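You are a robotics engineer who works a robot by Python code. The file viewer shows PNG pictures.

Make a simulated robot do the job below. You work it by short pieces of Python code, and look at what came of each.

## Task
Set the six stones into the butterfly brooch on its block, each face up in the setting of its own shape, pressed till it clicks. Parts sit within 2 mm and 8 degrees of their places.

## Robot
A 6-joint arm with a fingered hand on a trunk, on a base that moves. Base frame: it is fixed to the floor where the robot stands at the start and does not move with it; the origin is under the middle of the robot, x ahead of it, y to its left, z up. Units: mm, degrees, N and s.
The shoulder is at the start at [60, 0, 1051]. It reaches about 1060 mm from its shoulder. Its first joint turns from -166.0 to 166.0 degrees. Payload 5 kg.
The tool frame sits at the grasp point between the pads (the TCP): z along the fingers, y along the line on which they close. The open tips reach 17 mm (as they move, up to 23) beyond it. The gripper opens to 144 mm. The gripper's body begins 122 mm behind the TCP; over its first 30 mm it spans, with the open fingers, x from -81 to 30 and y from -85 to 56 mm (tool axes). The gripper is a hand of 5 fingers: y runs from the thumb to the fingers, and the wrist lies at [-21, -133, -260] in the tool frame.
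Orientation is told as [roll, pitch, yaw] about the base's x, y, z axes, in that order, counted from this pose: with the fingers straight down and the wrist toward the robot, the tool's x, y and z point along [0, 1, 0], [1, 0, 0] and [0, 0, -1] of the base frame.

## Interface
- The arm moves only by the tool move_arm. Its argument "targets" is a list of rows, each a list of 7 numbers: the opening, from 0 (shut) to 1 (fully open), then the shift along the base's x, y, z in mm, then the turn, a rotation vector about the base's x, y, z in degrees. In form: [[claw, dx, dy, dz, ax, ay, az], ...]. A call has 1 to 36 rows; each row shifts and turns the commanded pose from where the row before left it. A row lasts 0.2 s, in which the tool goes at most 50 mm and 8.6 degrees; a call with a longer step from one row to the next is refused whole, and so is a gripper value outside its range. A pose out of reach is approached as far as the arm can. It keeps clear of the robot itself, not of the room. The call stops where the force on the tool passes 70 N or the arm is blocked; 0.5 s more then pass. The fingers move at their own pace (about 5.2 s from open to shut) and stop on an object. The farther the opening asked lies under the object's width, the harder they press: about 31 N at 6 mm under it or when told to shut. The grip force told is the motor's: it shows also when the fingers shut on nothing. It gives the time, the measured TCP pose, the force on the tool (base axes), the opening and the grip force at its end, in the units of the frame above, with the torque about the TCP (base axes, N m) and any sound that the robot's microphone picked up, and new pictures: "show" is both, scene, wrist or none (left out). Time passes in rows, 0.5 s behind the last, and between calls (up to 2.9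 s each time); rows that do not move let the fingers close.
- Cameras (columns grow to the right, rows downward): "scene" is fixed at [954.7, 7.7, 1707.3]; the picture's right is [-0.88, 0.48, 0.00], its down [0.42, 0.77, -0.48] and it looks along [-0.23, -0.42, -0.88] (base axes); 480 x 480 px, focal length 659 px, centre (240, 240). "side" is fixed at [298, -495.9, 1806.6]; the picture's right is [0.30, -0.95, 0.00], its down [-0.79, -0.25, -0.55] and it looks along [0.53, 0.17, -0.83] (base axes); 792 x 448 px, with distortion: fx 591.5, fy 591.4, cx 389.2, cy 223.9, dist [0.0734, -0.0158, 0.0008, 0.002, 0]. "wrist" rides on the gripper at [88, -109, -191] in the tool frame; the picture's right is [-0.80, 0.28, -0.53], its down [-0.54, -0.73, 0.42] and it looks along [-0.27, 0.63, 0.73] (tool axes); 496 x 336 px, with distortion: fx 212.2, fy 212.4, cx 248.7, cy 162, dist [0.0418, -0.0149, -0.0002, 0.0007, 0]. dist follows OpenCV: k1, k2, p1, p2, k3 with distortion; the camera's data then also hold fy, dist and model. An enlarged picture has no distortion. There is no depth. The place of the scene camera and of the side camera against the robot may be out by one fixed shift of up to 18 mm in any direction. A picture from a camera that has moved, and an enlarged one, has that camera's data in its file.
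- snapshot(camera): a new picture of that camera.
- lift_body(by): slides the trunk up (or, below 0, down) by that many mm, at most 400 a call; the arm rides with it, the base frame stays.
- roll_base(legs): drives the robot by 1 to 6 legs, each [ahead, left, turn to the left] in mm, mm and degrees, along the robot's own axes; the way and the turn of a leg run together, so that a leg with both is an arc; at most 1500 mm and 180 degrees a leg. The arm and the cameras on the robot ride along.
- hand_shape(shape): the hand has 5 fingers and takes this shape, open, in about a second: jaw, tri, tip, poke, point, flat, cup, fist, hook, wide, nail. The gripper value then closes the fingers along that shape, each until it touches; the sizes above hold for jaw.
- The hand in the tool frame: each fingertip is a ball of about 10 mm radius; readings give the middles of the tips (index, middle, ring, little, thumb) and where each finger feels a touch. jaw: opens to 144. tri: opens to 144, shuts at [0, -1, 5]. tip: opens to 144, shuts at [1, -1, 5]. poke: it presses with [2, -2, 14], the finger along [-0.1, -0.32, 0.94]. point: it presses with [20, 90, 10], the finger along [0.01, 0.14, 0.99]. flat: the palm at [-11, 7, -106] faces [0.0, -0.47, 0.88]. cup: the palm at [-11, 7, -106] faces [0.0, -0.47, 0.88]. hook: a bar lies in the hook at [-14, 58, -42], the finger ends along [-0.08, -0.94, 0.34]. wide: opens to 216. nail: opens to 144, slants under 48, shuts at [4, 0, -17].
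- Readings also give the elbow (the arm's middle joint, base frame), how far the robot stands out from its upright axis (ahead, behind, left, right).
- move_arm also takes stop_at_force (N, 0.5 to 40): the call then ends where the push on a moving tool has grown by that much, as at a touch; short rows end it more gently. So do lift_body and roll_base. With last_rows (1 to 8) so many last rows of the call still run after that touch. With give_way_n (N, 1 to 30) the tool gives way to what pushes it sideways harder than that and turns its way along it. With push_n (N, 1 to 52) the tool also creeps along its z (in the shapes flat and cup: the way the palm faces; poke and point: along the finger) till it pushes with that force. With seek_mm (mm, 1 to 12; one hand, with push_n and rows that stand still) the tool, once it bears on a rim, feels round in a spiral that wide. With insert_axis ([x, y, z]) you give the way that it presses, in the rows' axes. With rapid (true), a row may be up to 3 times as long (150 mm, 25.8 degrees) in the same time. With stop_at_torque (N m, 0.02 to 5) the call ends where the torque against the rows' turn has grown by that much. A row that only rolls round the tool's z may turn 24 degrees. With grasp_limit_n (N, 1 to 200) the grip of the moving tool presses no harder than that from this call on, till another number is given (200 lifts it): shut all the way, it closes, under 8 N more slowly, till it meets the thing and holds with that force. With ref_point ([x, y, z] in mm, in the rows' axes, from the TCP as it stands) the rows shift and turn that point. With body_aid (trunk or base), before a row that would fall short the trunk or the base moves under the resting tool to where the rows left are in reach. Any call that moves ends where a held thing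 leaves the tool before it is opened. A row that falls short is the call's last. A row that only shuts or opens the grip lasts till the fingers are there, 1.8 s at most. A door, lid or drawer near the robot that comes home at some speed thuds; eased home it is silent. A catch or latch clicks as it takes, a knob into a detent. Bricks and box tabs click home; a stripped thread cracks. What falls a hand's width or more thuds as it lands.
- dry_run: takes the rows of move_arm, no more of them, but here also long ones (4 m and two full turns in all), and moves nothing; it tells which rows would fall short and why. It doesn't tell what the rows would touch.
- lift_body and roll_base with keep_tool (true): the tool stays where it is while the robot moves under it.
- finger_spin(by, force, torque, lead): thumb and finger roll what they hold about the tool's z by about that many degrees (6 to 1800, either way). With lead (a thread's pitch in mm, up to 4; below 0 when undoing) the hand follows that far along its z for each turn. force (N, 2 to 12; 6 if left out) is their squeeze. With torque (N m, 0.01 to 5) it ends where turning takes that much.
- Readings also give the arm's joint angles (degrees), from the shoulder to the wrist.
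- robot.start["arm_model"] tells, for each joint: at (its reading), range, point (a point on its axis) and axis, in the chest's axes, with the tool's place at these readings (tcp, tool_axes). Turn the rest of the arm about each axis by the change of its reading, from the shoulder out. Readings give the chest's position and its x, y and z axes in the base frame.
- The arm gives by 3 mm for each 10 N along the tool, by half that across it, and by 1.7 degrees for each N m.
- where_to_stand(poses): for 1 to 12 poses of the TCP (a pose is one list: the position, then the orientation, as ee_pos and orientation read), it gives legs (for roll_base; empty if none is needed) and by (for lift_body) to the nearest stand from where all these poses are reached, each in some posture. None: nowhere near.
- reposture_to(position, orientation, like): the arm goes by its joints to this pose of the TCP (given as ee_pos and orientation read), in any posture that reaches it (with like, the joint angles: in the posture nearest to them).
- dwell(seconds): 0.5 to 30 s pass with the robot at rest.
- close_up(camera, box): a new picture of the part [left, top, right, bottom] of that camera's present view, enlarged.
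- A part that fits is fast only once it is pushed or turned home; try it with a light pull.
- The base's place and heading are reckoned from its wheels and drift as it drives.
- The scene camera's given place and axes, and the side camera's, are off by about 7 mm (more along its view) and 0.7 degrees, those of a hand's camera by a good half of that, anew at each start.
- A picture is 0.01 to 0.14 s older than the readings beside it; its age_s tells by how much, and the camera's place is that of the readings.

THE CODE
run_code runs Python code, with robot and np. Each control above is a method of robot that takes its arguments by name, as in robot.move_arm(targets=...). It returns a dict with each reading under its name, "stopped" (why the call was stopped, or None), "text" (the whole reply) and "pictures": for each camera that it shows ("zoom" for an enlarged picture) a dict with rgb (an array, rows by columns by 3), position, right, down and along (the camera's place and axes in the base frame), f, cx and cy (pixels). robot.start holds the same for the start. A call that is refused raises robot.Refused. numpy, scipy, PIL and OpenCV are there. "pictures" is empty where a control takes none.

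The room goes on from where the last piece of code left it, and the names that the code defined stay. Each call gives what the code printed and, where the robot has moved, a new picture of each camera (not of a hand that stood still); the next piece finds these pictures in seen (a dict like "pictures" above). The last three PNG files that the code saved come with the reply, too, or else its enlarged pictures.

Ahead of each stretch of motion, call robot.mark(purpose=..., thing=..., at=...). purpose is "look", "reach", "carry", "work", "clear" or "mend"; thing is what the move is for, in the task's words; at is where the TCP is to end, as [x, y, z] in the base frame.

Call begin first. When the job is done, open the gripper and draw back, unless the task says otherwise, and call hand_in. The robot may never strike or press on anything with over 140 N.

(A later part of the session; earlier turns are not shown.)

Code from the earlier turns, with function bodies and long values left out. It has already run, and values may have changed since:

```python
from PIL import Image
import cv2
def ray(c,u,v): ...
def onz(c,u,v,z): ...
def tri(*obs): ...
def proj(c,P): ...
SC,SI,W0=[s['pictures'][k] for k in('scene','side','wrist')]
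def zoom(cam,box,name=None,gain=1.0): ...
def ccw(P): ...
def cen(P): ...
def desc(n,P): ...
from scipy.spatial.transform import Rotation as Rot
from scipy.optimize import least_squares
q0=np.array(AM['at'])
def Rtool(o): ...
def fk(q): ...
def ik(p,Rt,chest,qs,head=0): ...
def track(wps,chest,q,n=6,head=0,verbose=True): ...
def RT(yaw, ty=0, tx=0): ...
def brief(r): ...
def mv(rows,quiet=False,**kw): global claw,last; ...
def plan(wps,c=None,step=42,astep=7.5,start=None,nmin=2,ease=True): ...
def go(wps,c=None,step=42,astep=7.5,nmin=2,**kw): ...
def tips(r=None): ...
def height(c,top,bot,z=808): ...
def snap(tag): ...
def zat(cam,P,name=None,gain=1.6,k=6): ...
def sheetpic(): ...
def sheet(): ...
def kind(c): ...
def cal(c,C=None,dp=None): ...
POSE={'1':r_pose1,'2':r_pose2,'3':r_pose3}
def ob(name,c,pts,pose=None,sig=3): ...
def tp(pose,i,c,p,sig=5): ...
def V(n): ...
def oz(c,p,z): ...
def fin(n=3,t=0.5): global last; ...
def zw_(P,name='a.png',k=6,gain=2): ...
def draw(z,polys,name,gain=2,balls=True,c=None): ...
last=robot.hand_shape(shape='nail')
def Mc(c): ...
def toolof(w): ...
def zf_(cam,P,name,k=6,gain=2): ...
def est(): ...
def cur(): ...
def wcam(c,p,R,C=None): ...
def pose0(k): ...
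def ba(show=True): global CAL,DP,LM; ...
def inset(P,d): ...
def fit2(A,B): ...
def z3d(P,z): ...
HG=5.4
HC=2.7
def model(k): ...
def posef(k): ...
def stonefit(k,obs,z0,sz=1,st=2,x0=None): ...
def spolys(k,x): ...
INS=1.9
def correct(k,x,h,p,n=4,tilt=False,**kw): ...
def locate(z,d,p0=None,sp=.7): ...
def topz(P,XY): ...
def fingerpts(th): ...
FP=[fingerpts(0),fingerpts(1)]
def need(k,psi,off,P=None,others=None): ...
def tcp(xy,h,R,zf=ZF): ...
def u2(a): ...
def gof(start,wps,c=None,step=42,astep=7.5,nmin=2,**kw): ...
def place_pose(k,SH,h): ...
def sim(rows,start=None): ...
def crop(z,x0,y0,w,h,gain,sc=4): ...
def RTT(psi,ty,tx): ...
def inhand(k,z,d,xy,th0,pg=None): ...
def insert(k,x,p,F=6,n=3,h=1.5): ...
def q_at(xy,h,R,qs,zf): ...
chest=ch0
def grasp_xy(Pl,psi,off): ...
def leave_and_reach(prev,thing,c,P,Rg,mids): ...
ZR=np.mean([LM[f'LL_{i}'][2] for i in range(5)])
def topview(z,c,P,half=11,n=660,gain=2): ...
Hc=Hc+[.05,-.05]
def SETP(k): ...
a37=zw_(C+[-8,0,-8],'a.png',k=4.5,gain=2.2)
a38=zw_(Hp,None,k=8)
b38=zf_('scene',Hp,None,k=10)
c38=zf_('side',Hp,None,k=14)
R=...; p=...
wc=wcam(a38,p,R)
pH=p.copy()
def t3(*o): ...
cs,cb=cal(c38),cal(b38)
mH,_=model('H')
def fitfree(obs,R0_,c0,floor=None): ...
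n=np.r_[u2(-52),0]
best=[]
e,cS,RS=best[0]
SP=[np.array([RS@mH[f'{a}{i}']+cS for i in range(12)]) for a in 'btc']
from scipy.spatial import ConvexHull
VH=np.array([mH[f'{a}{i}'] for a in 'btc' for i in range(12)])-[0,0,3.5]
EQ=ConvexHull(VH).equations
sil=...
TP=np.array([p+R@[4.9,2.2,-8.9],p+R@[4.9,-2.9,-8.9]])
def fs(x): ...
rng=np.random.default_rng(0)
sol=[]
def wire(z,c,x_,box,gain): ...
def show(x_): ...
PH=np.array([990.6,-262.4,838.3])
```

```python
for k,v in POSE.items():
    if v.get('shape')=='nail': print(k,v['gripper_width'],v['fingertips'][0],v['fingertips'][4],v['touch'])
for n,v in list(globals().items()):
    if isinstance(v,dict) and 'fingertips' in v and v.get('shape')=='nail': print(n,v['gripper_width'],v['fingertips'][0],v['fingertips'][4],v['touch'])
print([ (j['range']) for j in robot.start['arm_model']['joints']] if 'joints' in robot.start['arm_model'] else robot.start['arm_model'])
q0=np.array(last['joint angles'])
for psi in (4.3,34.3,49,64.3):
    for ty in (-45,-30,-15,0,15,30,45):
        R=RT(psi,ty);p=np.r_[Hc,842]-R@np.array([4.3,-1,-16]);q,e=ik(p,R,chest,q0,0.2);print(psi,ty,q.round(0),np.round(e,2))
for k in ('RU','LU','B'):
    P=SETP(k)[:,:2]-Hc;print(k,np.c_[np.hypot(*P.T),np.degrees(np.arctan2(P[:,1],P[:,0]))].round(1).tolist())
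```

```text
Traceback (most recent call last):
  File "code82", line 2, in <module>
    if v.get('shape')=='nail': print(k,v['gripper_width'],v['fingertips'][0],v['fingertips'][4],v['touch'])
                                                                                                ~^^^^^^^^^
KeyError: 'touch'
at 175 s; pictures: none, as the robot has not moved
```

```python
for k,v in POSE.items():
    if v.get('shape')=='nail': print(k,v['gripper_width'],v['fingertips'][0],v['fingertips'][4],v.get('touch'))
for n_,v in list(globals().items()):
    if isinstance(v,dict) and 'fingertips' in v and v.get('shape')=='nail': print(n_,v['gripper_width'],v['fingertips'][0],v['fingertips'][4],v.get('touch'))
print(robot.start['arm_model'])
q0=np.array(last['joint angles'])
for psi in (4.3,34.3,49,64.3):
    for ty in (-45,-30,-15,0,15,30,45):
        R=RT(psi,ty);p=np.r_[Hc,842]-R@np.array([4.3,-1,-16]);q,e=ik(p,R,chest,q0,0.2);print(psi,ty,q.round(0),np.round(e,2))
for k in ('RU','LU','B'):
    P=SETP(k)[:,:2]-Hc;print(k,np.c_[np.hypot(*P.T),np.degrees(np.arctan2(P[:,1],P[:,0]))].round(1).tolist())
```

```text
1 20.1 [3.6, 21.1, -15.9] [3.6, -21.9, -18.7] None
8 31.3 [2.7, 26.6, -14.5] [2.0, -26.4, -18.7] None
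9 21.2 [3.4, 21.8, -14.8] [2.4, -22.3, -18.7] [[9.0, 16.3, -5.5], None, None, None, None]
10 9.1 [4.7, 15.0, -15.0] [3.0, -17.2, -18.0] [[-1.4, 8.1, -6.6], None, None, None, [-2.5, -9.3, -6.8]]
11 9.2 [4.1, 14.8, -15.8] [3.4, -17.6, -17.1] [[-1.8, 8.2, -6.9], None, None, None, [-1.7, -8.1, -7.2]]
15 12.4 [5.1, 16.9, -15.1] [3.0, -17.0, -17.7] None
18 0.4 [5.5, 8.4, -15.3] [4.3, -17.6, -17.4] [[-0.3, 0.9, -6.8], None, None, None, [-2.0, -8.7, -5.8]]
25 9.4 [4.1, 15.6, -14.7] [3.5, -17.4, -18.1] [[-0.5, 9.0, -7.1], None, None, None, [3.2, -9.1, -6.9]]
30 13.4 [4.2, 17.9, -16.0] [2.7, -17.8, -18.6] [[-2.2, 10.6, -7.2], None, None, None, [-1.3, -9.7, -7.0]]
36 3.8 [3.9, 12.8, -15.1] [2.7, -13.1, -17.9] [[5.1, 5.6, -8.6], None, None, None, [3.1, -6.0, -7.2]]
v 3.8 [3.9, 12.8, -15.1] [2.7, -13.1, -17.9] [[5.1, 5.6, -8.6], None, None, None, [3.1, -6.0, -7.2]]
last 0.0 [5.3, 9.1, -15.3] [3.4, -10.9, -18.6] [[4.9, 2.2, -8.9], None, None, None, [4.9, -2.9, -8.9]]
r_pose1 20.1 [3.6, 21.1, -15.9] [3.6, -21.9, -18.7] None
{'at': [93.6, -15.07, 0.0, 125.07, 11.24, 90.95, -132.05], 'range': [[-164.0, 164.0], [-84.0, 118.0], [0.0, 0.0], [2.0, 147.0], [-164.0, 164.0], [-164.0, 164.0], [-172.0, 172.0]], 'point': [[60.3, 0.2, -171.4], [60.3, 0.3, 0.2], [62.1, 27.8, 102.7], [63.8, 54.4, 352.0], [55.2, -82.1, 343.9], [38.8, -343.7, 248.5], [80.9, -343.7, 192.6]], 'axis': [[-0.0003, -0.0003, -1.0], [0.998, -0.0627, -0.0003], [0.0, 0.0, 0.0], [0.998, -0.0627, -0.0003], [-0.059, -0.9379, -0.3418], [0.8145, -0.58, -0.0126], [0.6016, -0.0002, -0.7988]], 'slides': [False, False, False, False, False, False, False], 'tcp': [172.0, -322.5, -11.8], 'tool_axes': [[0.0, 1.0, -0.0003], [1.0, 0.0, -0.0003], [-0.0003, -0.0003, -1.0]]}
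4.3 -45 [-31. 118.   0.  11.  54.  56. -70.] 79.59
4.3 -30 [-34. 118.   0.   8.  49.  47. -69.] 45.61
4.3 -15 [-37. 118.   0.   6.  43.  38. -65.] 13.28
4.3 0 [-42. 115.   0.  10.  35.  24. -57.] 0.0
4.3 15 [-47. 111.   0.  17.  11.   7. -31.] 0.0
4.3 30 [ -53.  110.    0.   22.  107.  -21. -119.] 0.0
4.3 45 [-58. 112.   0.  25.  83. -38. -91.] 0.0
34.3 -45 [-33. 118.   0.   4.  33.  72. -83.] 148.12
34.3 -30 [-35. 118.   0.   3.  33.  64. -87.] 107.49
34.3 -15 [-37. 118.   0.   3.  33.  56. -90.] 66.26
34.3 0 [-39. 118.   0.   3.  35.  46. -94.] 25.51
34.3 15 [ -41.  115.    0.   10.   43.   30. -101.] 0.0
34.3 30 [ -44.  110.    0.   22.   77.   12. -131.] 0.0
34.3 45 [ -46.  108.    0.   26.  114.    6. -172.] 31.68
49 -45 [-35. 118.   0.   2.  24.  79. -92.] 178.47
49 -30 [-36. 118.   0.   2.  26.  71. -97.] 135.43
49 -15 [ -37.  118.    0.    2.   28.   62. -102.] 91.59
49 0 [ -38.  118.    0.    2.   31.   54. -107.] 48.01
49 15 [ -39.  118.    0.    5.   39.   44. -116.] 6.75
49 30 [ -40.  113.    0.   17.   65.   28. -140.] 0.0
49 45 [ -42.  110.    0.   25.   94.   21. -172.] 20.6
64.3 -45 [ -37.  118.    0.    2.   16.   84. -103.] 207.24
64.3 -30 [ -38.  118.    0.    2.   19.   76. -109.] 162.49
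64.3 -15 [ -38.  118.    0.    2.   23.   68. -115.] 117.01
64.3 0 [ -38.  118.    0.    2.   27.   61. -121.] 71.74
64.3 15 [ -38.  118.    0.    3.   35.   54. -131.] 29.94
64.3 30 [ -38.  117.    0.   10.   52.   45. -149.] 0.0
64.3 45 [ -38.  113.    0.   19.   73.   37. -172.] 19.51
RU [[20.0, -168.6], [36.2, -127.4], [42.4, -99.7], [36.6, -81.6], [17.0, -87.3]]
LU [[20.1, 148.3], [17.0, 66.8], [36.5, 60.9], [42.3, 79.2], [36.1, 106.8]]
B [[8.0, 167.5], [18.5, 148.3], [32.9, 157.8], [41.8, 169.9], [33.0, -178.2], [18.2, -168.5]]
at 175 s; pictures: none, as the robot has not moved
```

```python
q0=np.array(robot.start['arm_model']['at'])
qn=np.array(last['joint angles'])
print(ik(*est(),chest,qn,0.2))
for psi in (4.3,34.3,49,64.3):
    for ty in (-45,-30,-15,0,15,30,45):
        R=RT(psi,ty);p=np.r_[Hc,842]-R@np.array([4.3,-1,-16]);q,e=ik(p,R,chest,qn,0.2);print(psi,ty,q.round(0),np.round(e,2))
```

```text
(array([  27.82,   59.73,    0.  ,   49.38,   13.74,   84.35, -120.72]), np.float64(3.2768333236850776e-13))
4.3 -45 [ 36.  64.   0.  57.  39.  81. -77.] 0.0
4.3 -30 [ 33.  54.   0.  68.  38.  65. -77.] 0.0
4.3 -15 [ 29.  46.   0.  77.  37.  48. -75.] 0.0
4.3 0 [ 24.  40.   0.  85.  33.  30. -68.] 0.0
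4.3 15 [ 19.  37.   0.  92.   8.  14. -42.] 0.0
4.3 30 [ 13.  36.   0.  97. -83.  14.  43.] 0.0
4.3 45 [   7.   37.    0.  100. -115.   31.   61.] 0.0
34.3 -45 [ 34.  87.   0.  12.  12. 119. -91.] 40.9
34.3 -30 [ 32.  84.   0.  12.   9. 112. -94.] 7.85
34.3 -15 [ 30.  62.   0.  49.  19.  82. -98.] 0.0
34.3 0 [  28.   49.    0.   70.   28.   59. -103.] 0.0
34.3 15 [  25.   41.    0.   85.   41.   37. -112.] 0.0
34.3 30 [  22.   35.    0.   97.   74.   19. -143.] 0.0
34.3 45 [  19.   34.    0.  100.  102.   11. -172.] 37.48
49 -45 [  32.   86.    0.   12.    2.  128. -105.] 77.26
49 -30 [  30.   84.    0.   12.    2.  120. -108.] 40.12
49 -15 [  29.   79.    0.   17.    4.  109. -110.] 0.0
49 0 [  28.   56.    0.   58.   20.   75. -116.] 0.0
49 15 [  27.   45.    0.   78.   35.   52. -127.] 0.0
49 30 [  25.   38.    0.   93.   62.   35. -151.] 0.0
49 45 [  23.   35.    0.   98.   82.   26. -172.] 33.18
64.3 -45 [  29.   85.    0.   12.  -11.  139. -122.] 110.16
64.3 -30 [  28.   83.    0.   12.   -7.  129. -124.] 69.82
64.3 -15 [  28.   82.    0.   12.   -3.  120. -126.] 26.68
64.3 0 [  28.   65.    0.   41.   10.   93. -130.] 0.0
64.3 15 [  28.   51.    0.   68.   27.   68. -140.] 0.0
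64.3 30 [  28.   42.    0.   85.   49.   51. -160.] 0.0
64.3 45 [  27.   39.    0.   91.   62.   43. -172.] 39.28
at 175 s; pictures: none, as the robot has not moved
```

```python
BM=np.array([3.5,-.5,-16.7])
p,R=est();p=pH.copy()
Rg=RT(36,-22);G=np.array([991.8,-263.2,842.4]);Pg=G-Rg@BM;Ppre=Pg-12*Rg[:,2]
robot.mark(purpose='mend',thing='red stone',at=[float(v) for v in Pg])
d=np.r_[2.6*u2(-54),-.2]
rows=[[0,*(d/2),0,0,0]]*2+[[17/144,*(.8*u2(-54)),1.2,0,0,0]]
p1=p+d+np.r_[.8*u2(-54),1.2]
mid=(p1+R@BM+Ppre+Rg@BM)/2+[0,0,1];Rm=RT(46,-11)
rows+=plan([(mid-Rm@BM,Rm),(Ppre,Rg)],c=17/144,step=10,astep=6,start=(p1,R))
sim(rows,(p,R))
mv(rows)
PH=np.array([991.5,-263,837.4])
zA=zw_(PH,'a.png',6,2);zB=zf_('scene',PH,'b.png',6,2);zC=zf_('side',PH,'c.png',6,2)
```

```text
rows 9 max step [1. 3. 0. 5. 1. 4. 5. 0.] min j5 85.0 end [ 31.  75.   0.  26.  11. 102. -97.   0.]
{'stopped': None, 'ee_pos': [991.8, -265.0, 835.6], 'orientation': [21.9, 0.0, 35.9], 'wrist_force': [0.5, -0.3, -0.5], 'gripper_width': 16.9, 'gripper_force': 0.2, 'joint angles': [31.0, 73.8, 0.0, 27.2, 11.3, 100.8, -97.3]} tips [3.9, 19.1, -16.3] [3.9, -19.6, -16.9]
at 177 s; pictures: scene, wrist, side, a.png, b.png, c.png
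```

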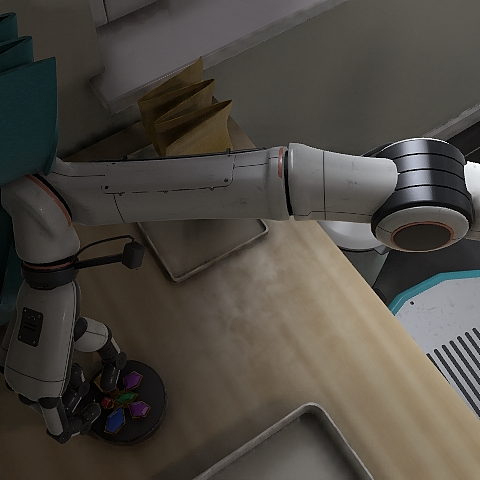

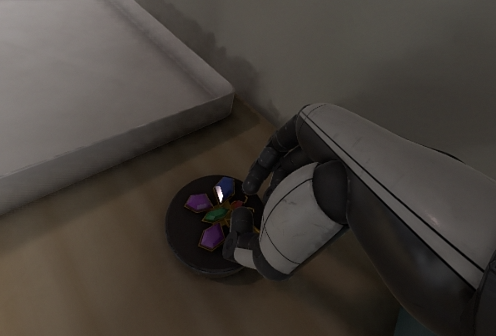

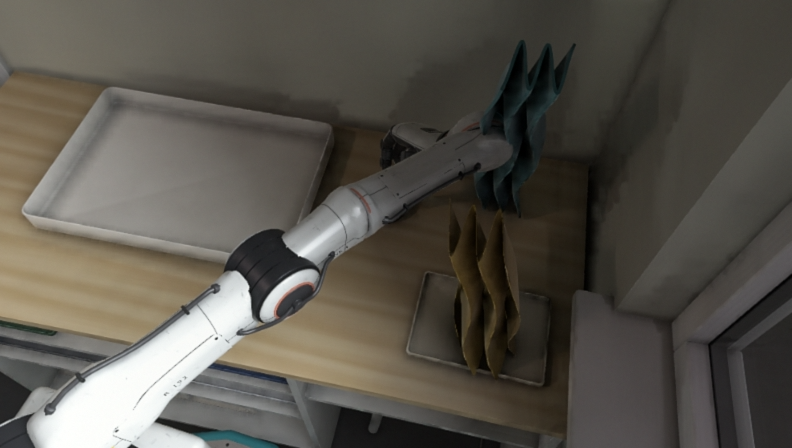

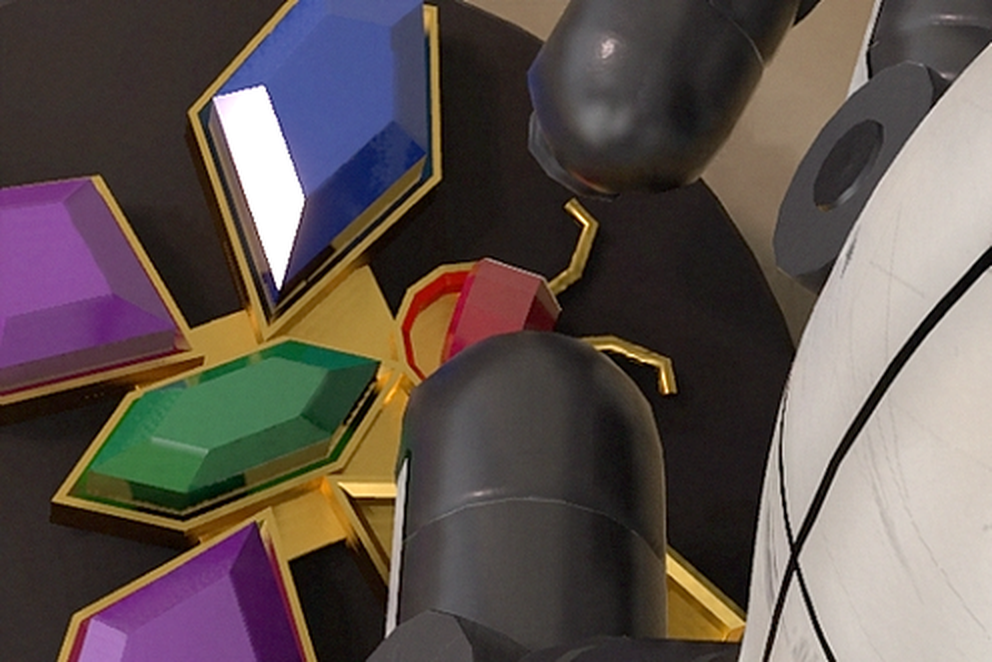

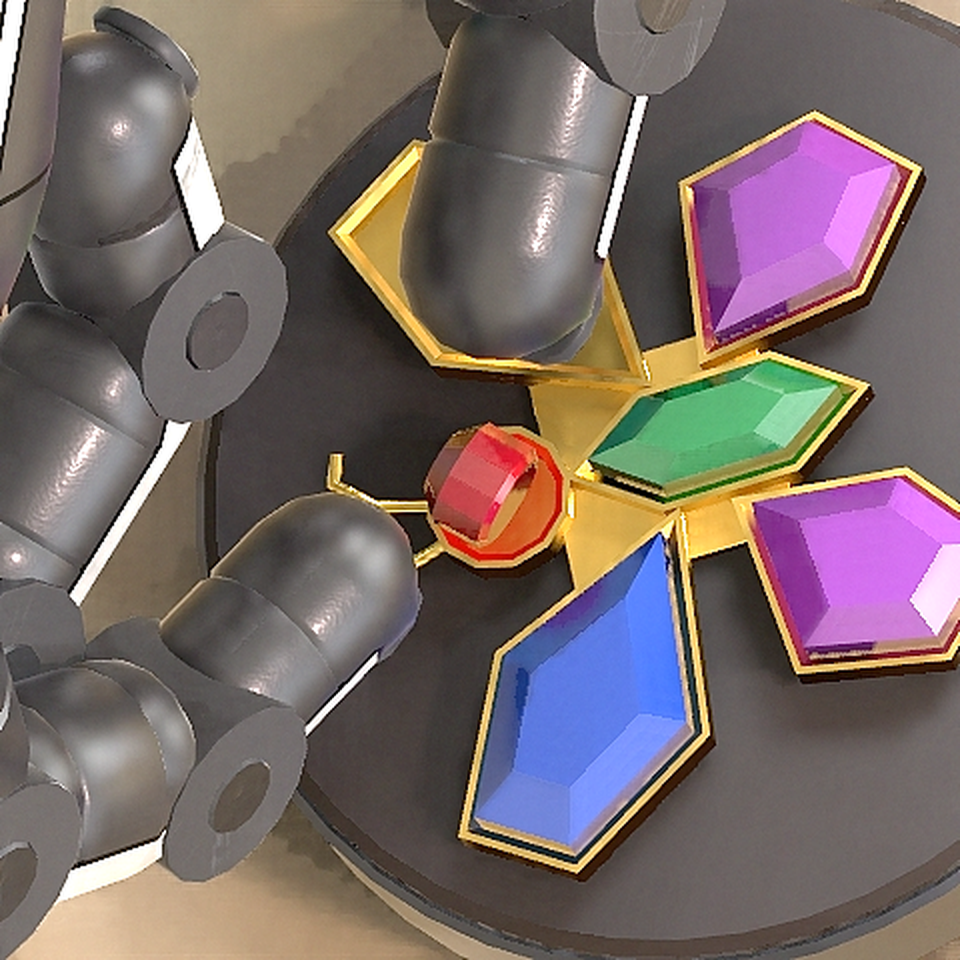

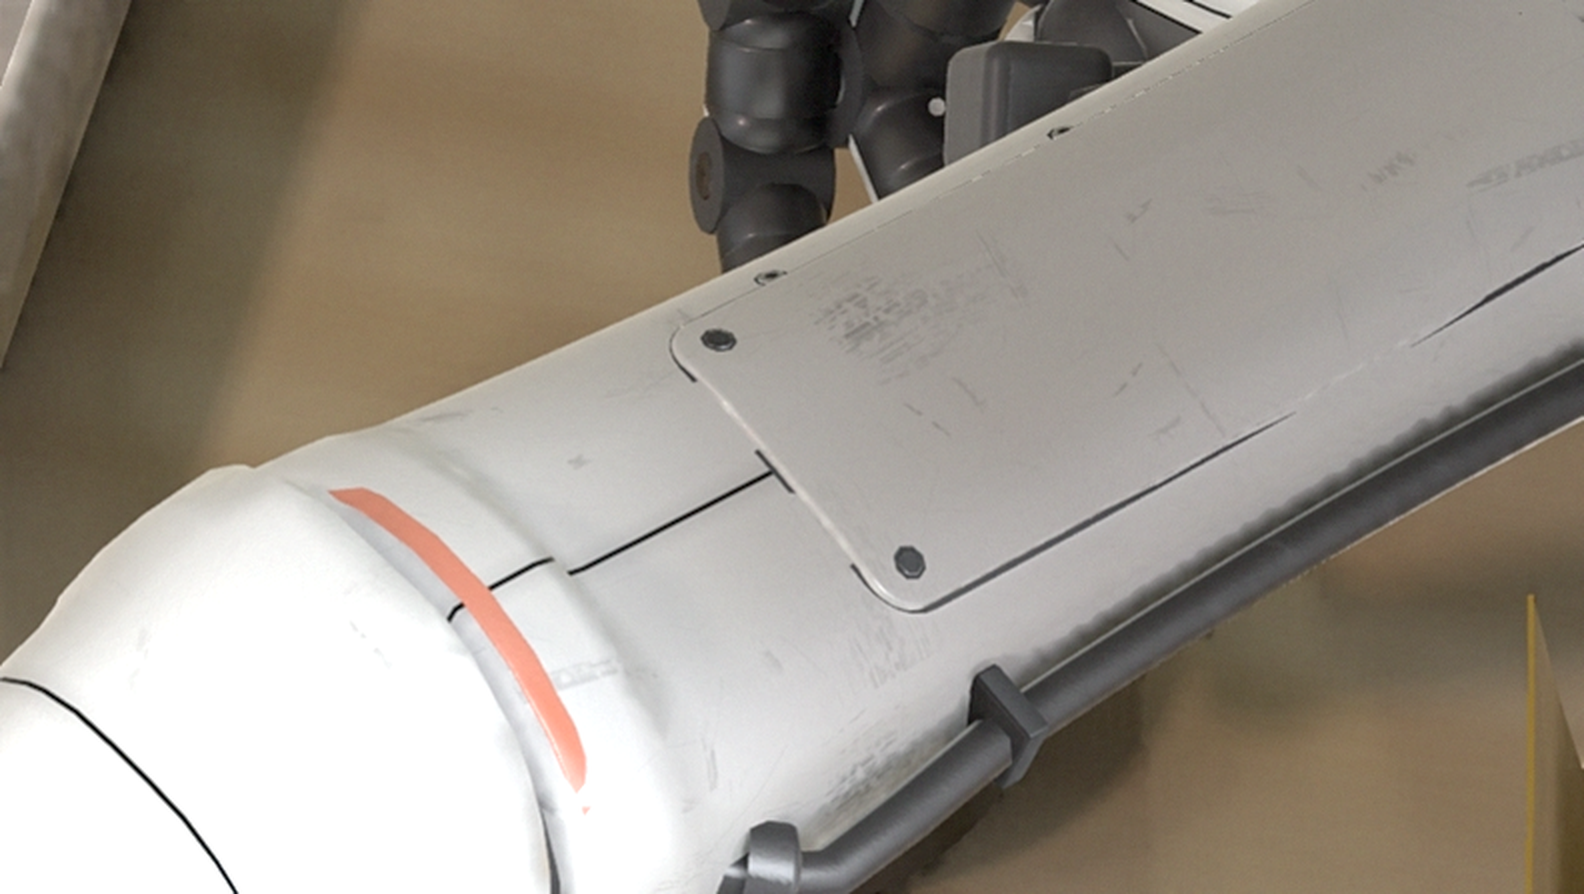

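```python
a=SI['rgb'][20:240,440:620];b=seen['side']['rgb'][20:240,440:620]
im=np.hstack([a,b]);im=(255*np.clip(im/255*2,0,1)**.8).astype(np.uint8);Image.fromarray(cv2.resize(im,None,fx=3.5,fy=3.5,interpolation=cv2.INTER_CUBIC)).save('c.png')
Image.fromarray(crop(zA,380,220,220,180,2,4)).save('a.png')
Image.fromarray(crop(zB,400,400,200,180,1.2,4)).save('b.png')
print({k:np.round(proj(wcam(zA,*est()),v)[0]*2).tolist() for k,v in LM.items() if k[:2] in('LU','B_','RL','LL','RU','H_')})
```

```text
{'B_0': [402.0, 363.0], 'B_3': [55.0, 499.0], 'H_0': [480.0, 335.0], 'LL_0': [206.0, 354.0], 'LL_1': [-4.0, 406.0], 'LL_2': [-152.0, 328.0], 'LL_3': [-78.0, 199.0], 'LL_4': [102.0, 176.0], 'LU_0': [268.0, 337.0], 'LU_1': [191.0, 112.0], 'LU_2': [308.0, -20.0], 'LU_3': [439.0, 8.0], 'LU_4': [443.0, 177.0], 'RL_0': [272.0, 506.0], 'RL_1': [343.0, 733.0], 'RL_2': [176.0, 856.0], 'RL_3': [15.0, 793.0], 'RL_4': [75.0, 614.0], 'RU_0': [332.0, 477.0], 'RU_1': [470.0, 723.0], 'RU_2': [693.0, 752.0], 'RU_3': [760.0, 620.0], 'RU_4': [594.0, 475.0]}
at 177 s; pictures: c.png, a.png, b.png
```

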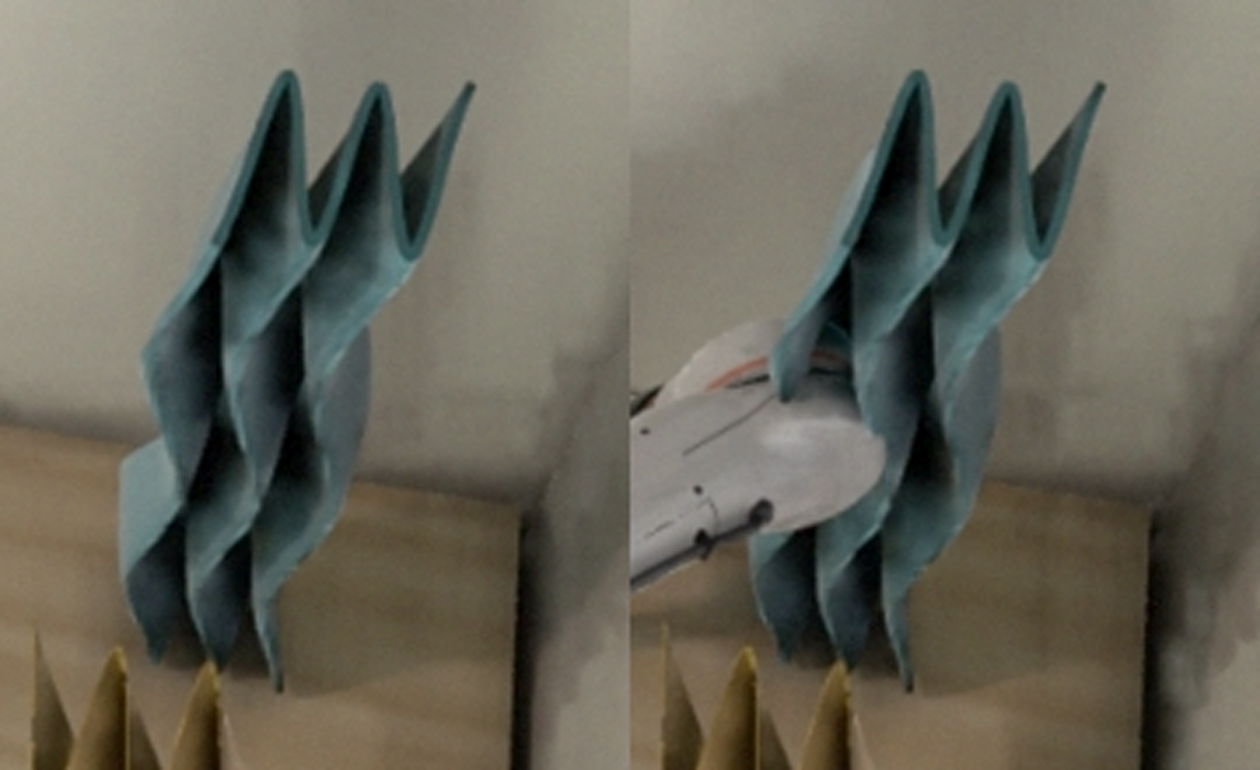

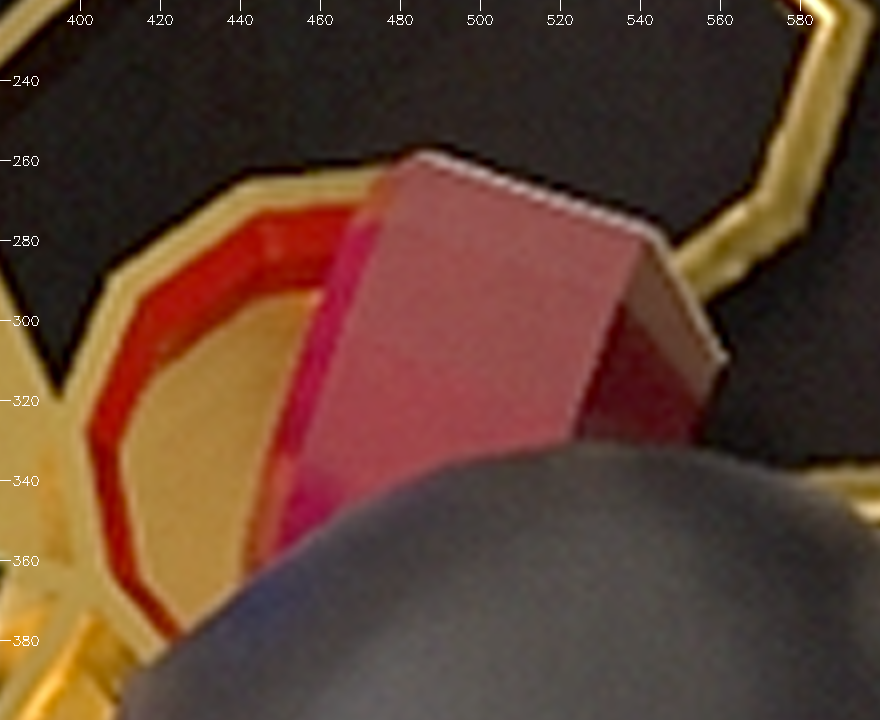

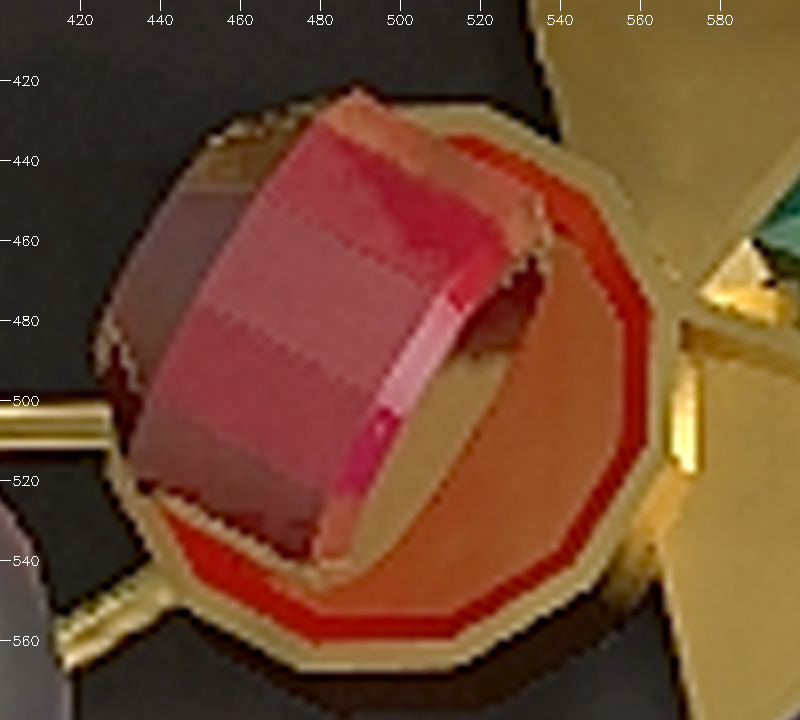

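```python
pW,RW=locate(zA,{'B_3':(51,501),'LL_0':(203,356),'LL_4':(99,176),'LU_0':(264,339),'LU_1':(188,112),'LU_3':(437,7),'LU_4':(441,177),'RL_0':(268,507),'RU_0':(327,478)})
cw=wcam(zA,pW,RW);cs=cal(zB)
print({k:np.round(proj(cs,LM[k])[0]*2).tolist() for k in('B_3','LL_0','LU_4','LU_1','LU_3','RU_3','RU_0','H_0')})
def rv_(x,ang,a,r):
    ax=np.r_[u2(x[3]-90),0];y=np.r_[u2(x[3]),0];an=np.radians(ang+x[4])
    return x[:3]+a*ax+r*(np.sin(an)*y+np.cos(an)*np.array([0,0,1.]))
ob=[(cs,'t',dict(zip((-75,-45,-15,15,45,75),((489,422),(480,431),(465,449),(451,475),(437,502),(433,519))))),
    (cs,'l',dict(zip((-45,-15,15,45,75),((527,455),(510,471),(495,498),(483,521),(478,541))))),
    (cs,'c',dict(zip((-75,-15,15,45,75),((455,433),(445,447),(434,463),(427,478),(423,489))))),
    (cw,'t',{45:(541,279),15:(535,297)}),(cw,'l',{45:(483,260),15:(476,277),-15:(464,307),-45:(455,337)}),(cw,'c',{45:(561,310)})]
def f_(x):
    res=[]
    for c_,k_,d_ in ob:
        a,r={'t':(HG,x[5]),'l':(x[6],x[5]),'c':(x[7],x[5]*.6)}[k_]
        for an,uv in d_.items(): res+=list(proj(c_,rv_(x,an,a,r))[0]*2-uv)
    return res
r_=least_squares(f_,[990,-261,837.4,36,0,5.95,.7,8.1]);xs=r_.x;print(xs,np.sqrt(np.mean(r_.fun**2)))
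pol=[np.array([rv_(xs,an,a,r) for an in range(15,375,30)]) for a,r in((xs[6],xs[5]),(HG,xs[5]),(xs[7],xs[5]*.6))]
draw(zA,pol+[SETP('H')],'a.png',c=cw);draw(zB,pol+[SETP('H')],'b.png',gain=1.2)
# feelers, gold plate, block
for nm,a,b in (('feeler R tip',(671,392),(336,454)),('feeler R knee',(626,342),(378,505)),('plate corner',(367,268),(574,586))):
    print(nm,tri((cw,a[0]/2,a[1]/2),(cs,b[0]/2,b[1]/2)))
```

```text
tool [ 993.16 -264.91  836.05] shift [ 0.37 -0.02 -0.17 -0.02  0.02  0.01] res [ 0.13 -0.56 -0.75 -1.34 -0.47  0.56  0.84 -1.06 -0.51  0.12 -0.55  1.41 -0.82  1.19  0.44 -0.02  1.79 -0.05]
{'B_3': [870.0, 385.0], 'LL_0': [734.0, 500.0], 'LU_4': [497.0, 653.0], 'LU_1': [711.0, 735.0], 'LU_3': [460.0, 836.0], 'RU_3': [328.0, 233.0], 'RU_0': [649.0, 384.0], 'H_0': [499.0, 498.0]}
[ 989.65 -260.28  835.92   36.33   -2.19    6.01   -0.37    8.25] 1.41334536176982
feeler R tip (array([1004.7, -275.4,  829.7]), [0.1, 0.1])
feeler R knee (array([1003.4, -268.5,  829.8]), [0.7, 0.7])
plate corner (array([ 986.9, -249.4,  830.6]), [0.3, 0.3])
at 177 s; pictures: a.png, b.png
```

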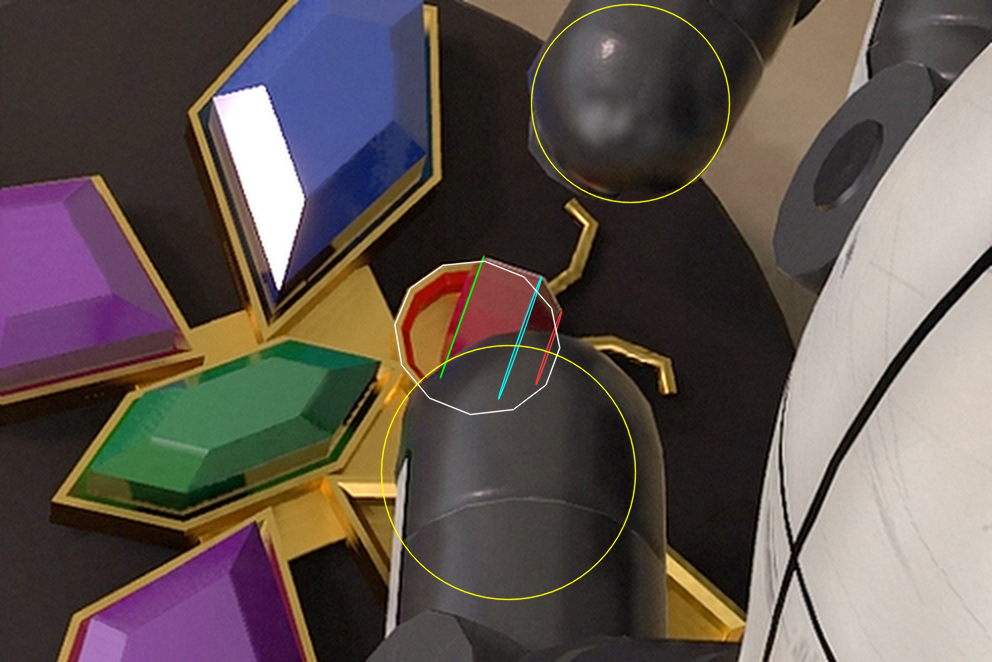

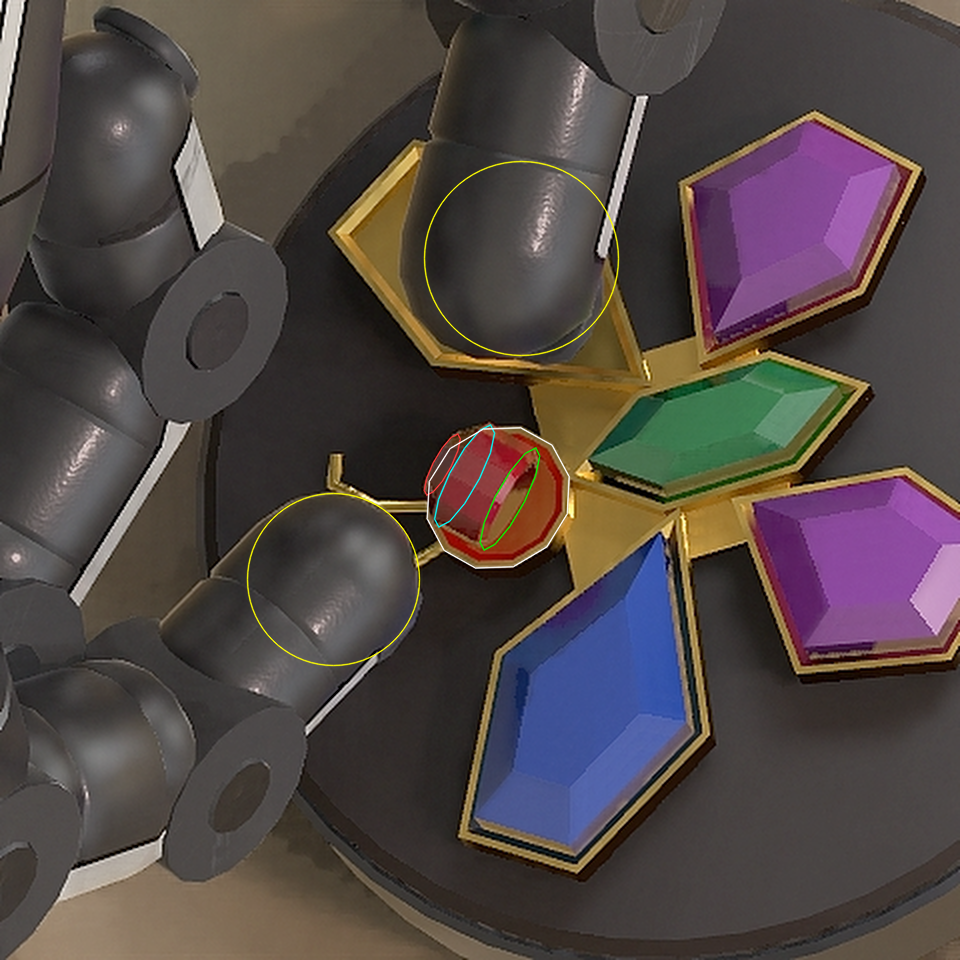

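```python
Rg=RT(36,-22)
xy=Hc+(-1.7)*u2(126)+((xs[:2]-Hc)@u2(36))*u2(36)
Pg=np.r_[xy,0]-Rg@np.array([3.6,-.3,-16.7]);Pg[2]=833.4-(Rg@np.array([-2.3,0,-6]))[2]
print(Pg,Pg-pW,'ball mid',Pg+Rg@BM)
robot.mark(purpose='mend',thing='red stone',at=[float(v) for v in Pg])
gof((pW,RW),[(Pg,Rg)],c=13/144,step=3.5,stop_at_force=2.5)
if not last['stopped']:
    mv([[0]*7]*3,grasp_limit_n=5)
print(last['touch'])
zA=zw_(PH,'a.png',6,2);zB=zf_('scene',PH,'b.png',6,1.3)
```

```text
[ 990.13 -260.44  828.7 ] [-3.03  4.47 -7.36] ball mid [ 991.5  -263.17  845.49]
{'stopped': None, 'ee_pos': [990.0, -259.7, 828.4], 'orientation': [22.0, 0.0, 35.9], 'wrist_force': [1.0, -0.9, -0.3], 'gripper_width': 13.4, 'gripper_force': 0.1, 'joint angles': [30.8, 72.0, 0.0, 31.7, 12.7, 98.2, -97.7]} tips [3.9, 17.3, -15.5] [2.9, -16.9, -17.9]
{'stopped': None, 'ee_pos': [990.1, -259.8, 828.1], 'orientation': [22.0, 0.0, 35.9], 'wrist_force': [-0.7, -0.4, -0.3], 'gripper_width': 5.7, 'gripper_force': 5.4, 'joint angles': [30.8, 72.0, 0.0, 31.7, 12.8, 98.1, -97.7]} tips [4.9, 13.5, -15.6] [3.9, -14.2, -18.0]
   > mean force: [0.16, -0.07, 0.07]
   > touch: [[-0.4, 5.1, -8.1], -, -, -, [0.9, -6.1, -7.2]]
[[-0.4, 5.1, -8.1], None, None, None, [0.9, -6.1, -7.2]]
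at 180 s; pictures: scene, wrist, side, a.png, b.png
```

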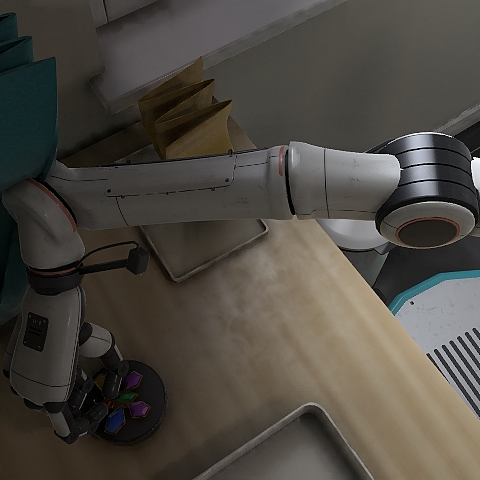

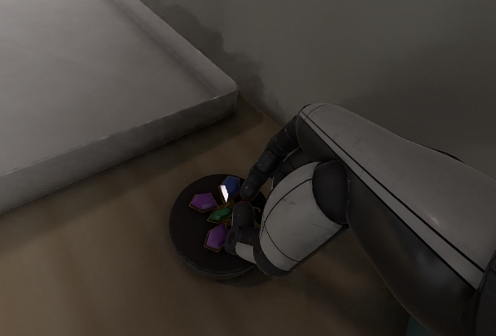

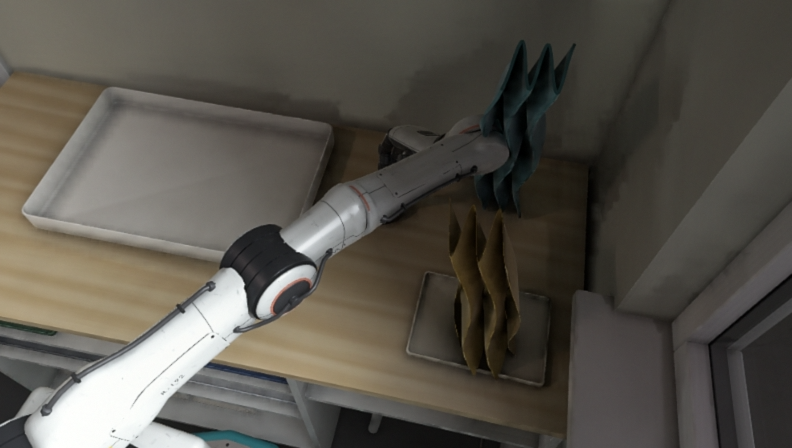

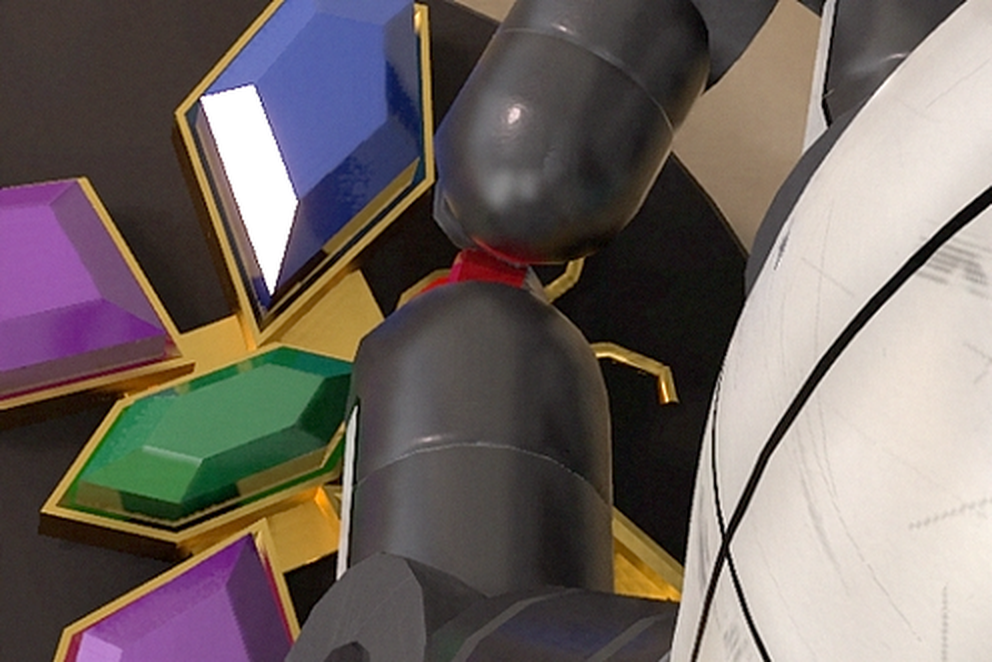

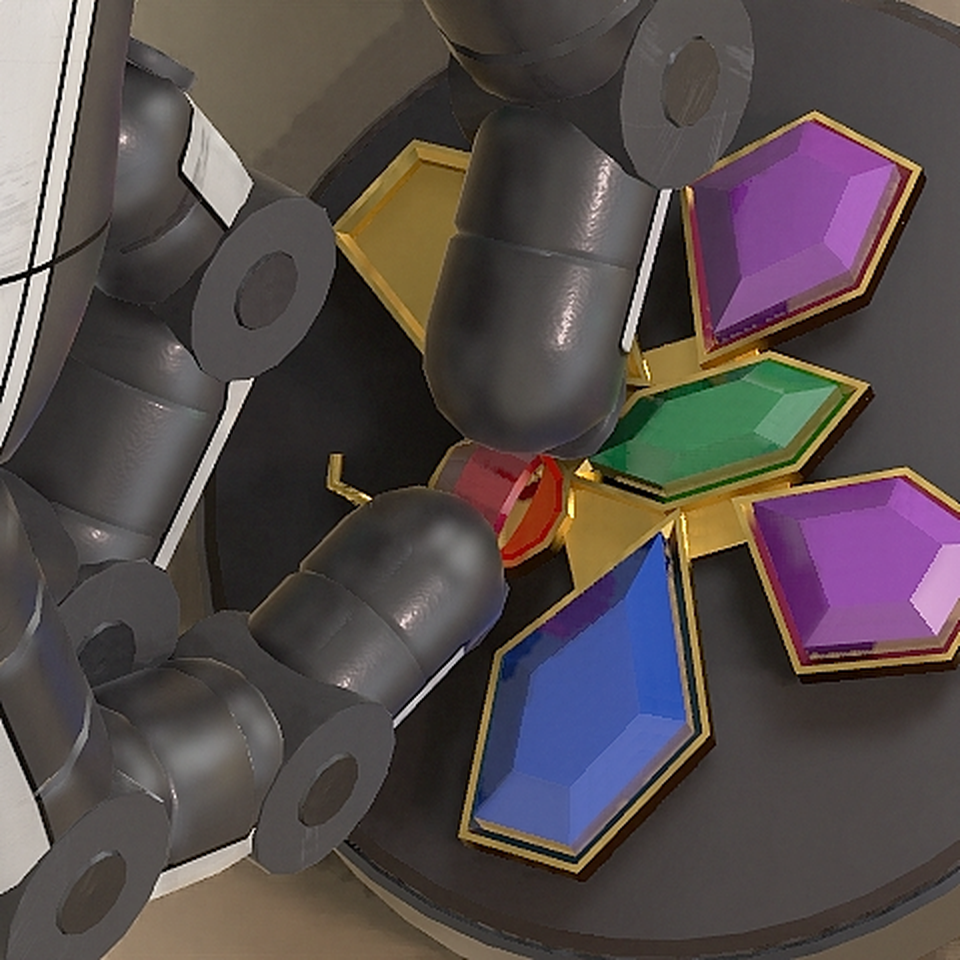

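```python
pW,RW=locate(zA,{'B_3':(43,507),'LL_0':(193,361),'LL_4':(85,177),'LU_0':(256,343),'LU_1':(176,109),'LU_3':(429,3),'LU_4':(435,178),'RL_0':(266,518),'RU_0':(325,487)})
cw=wcam(zA,pW,RW);cs=cal(zB)
def rings(xs): return [np.array([rv_(xs,an,a,r) for an in range(15,375,30)]) for a,r in((xs[6],xs[5]),(HG,xs[5]),(xs[7],xs[5]*.6),(xs[6]-.7,xs[5]-.7))]
draw(zA,rings(xs),'a.png',c=cw,balls=False);draw(zB,rings(xs),'b.png',gain=1.3,balls=False)
A=np.array(Image.open('a.png'))[200:380,400:600];B=np.array(Image.open('b.png'))[400:580,400:600]
Image.fromarray(cv2.resize(np.hstack([A,B]),None,fx=3.5,fy=3.5,interpolation=cv2.INTER_CUBIC)).save('a.png')
Image.fromarray(np.hstack([crop(zA,400,200,200,180,2.5,3),crop(zB,400,400,200,180,1.4,3)])).save('b.png')
```

```text
tool [ 990.63 -259.7   828.19] shift [ 0.03  0.1  -0.2  -0.02  0.01  0.01] res [-1.51  2.32  1.28 -1.67  0.25 -0.76  2.15 -0.78 -0.7   1.33 -1.04  1.72 -0.2   0.5  -1.37 -1.76  1.02 -0.64]
at 180 s; pictures: a.png, b.png
```

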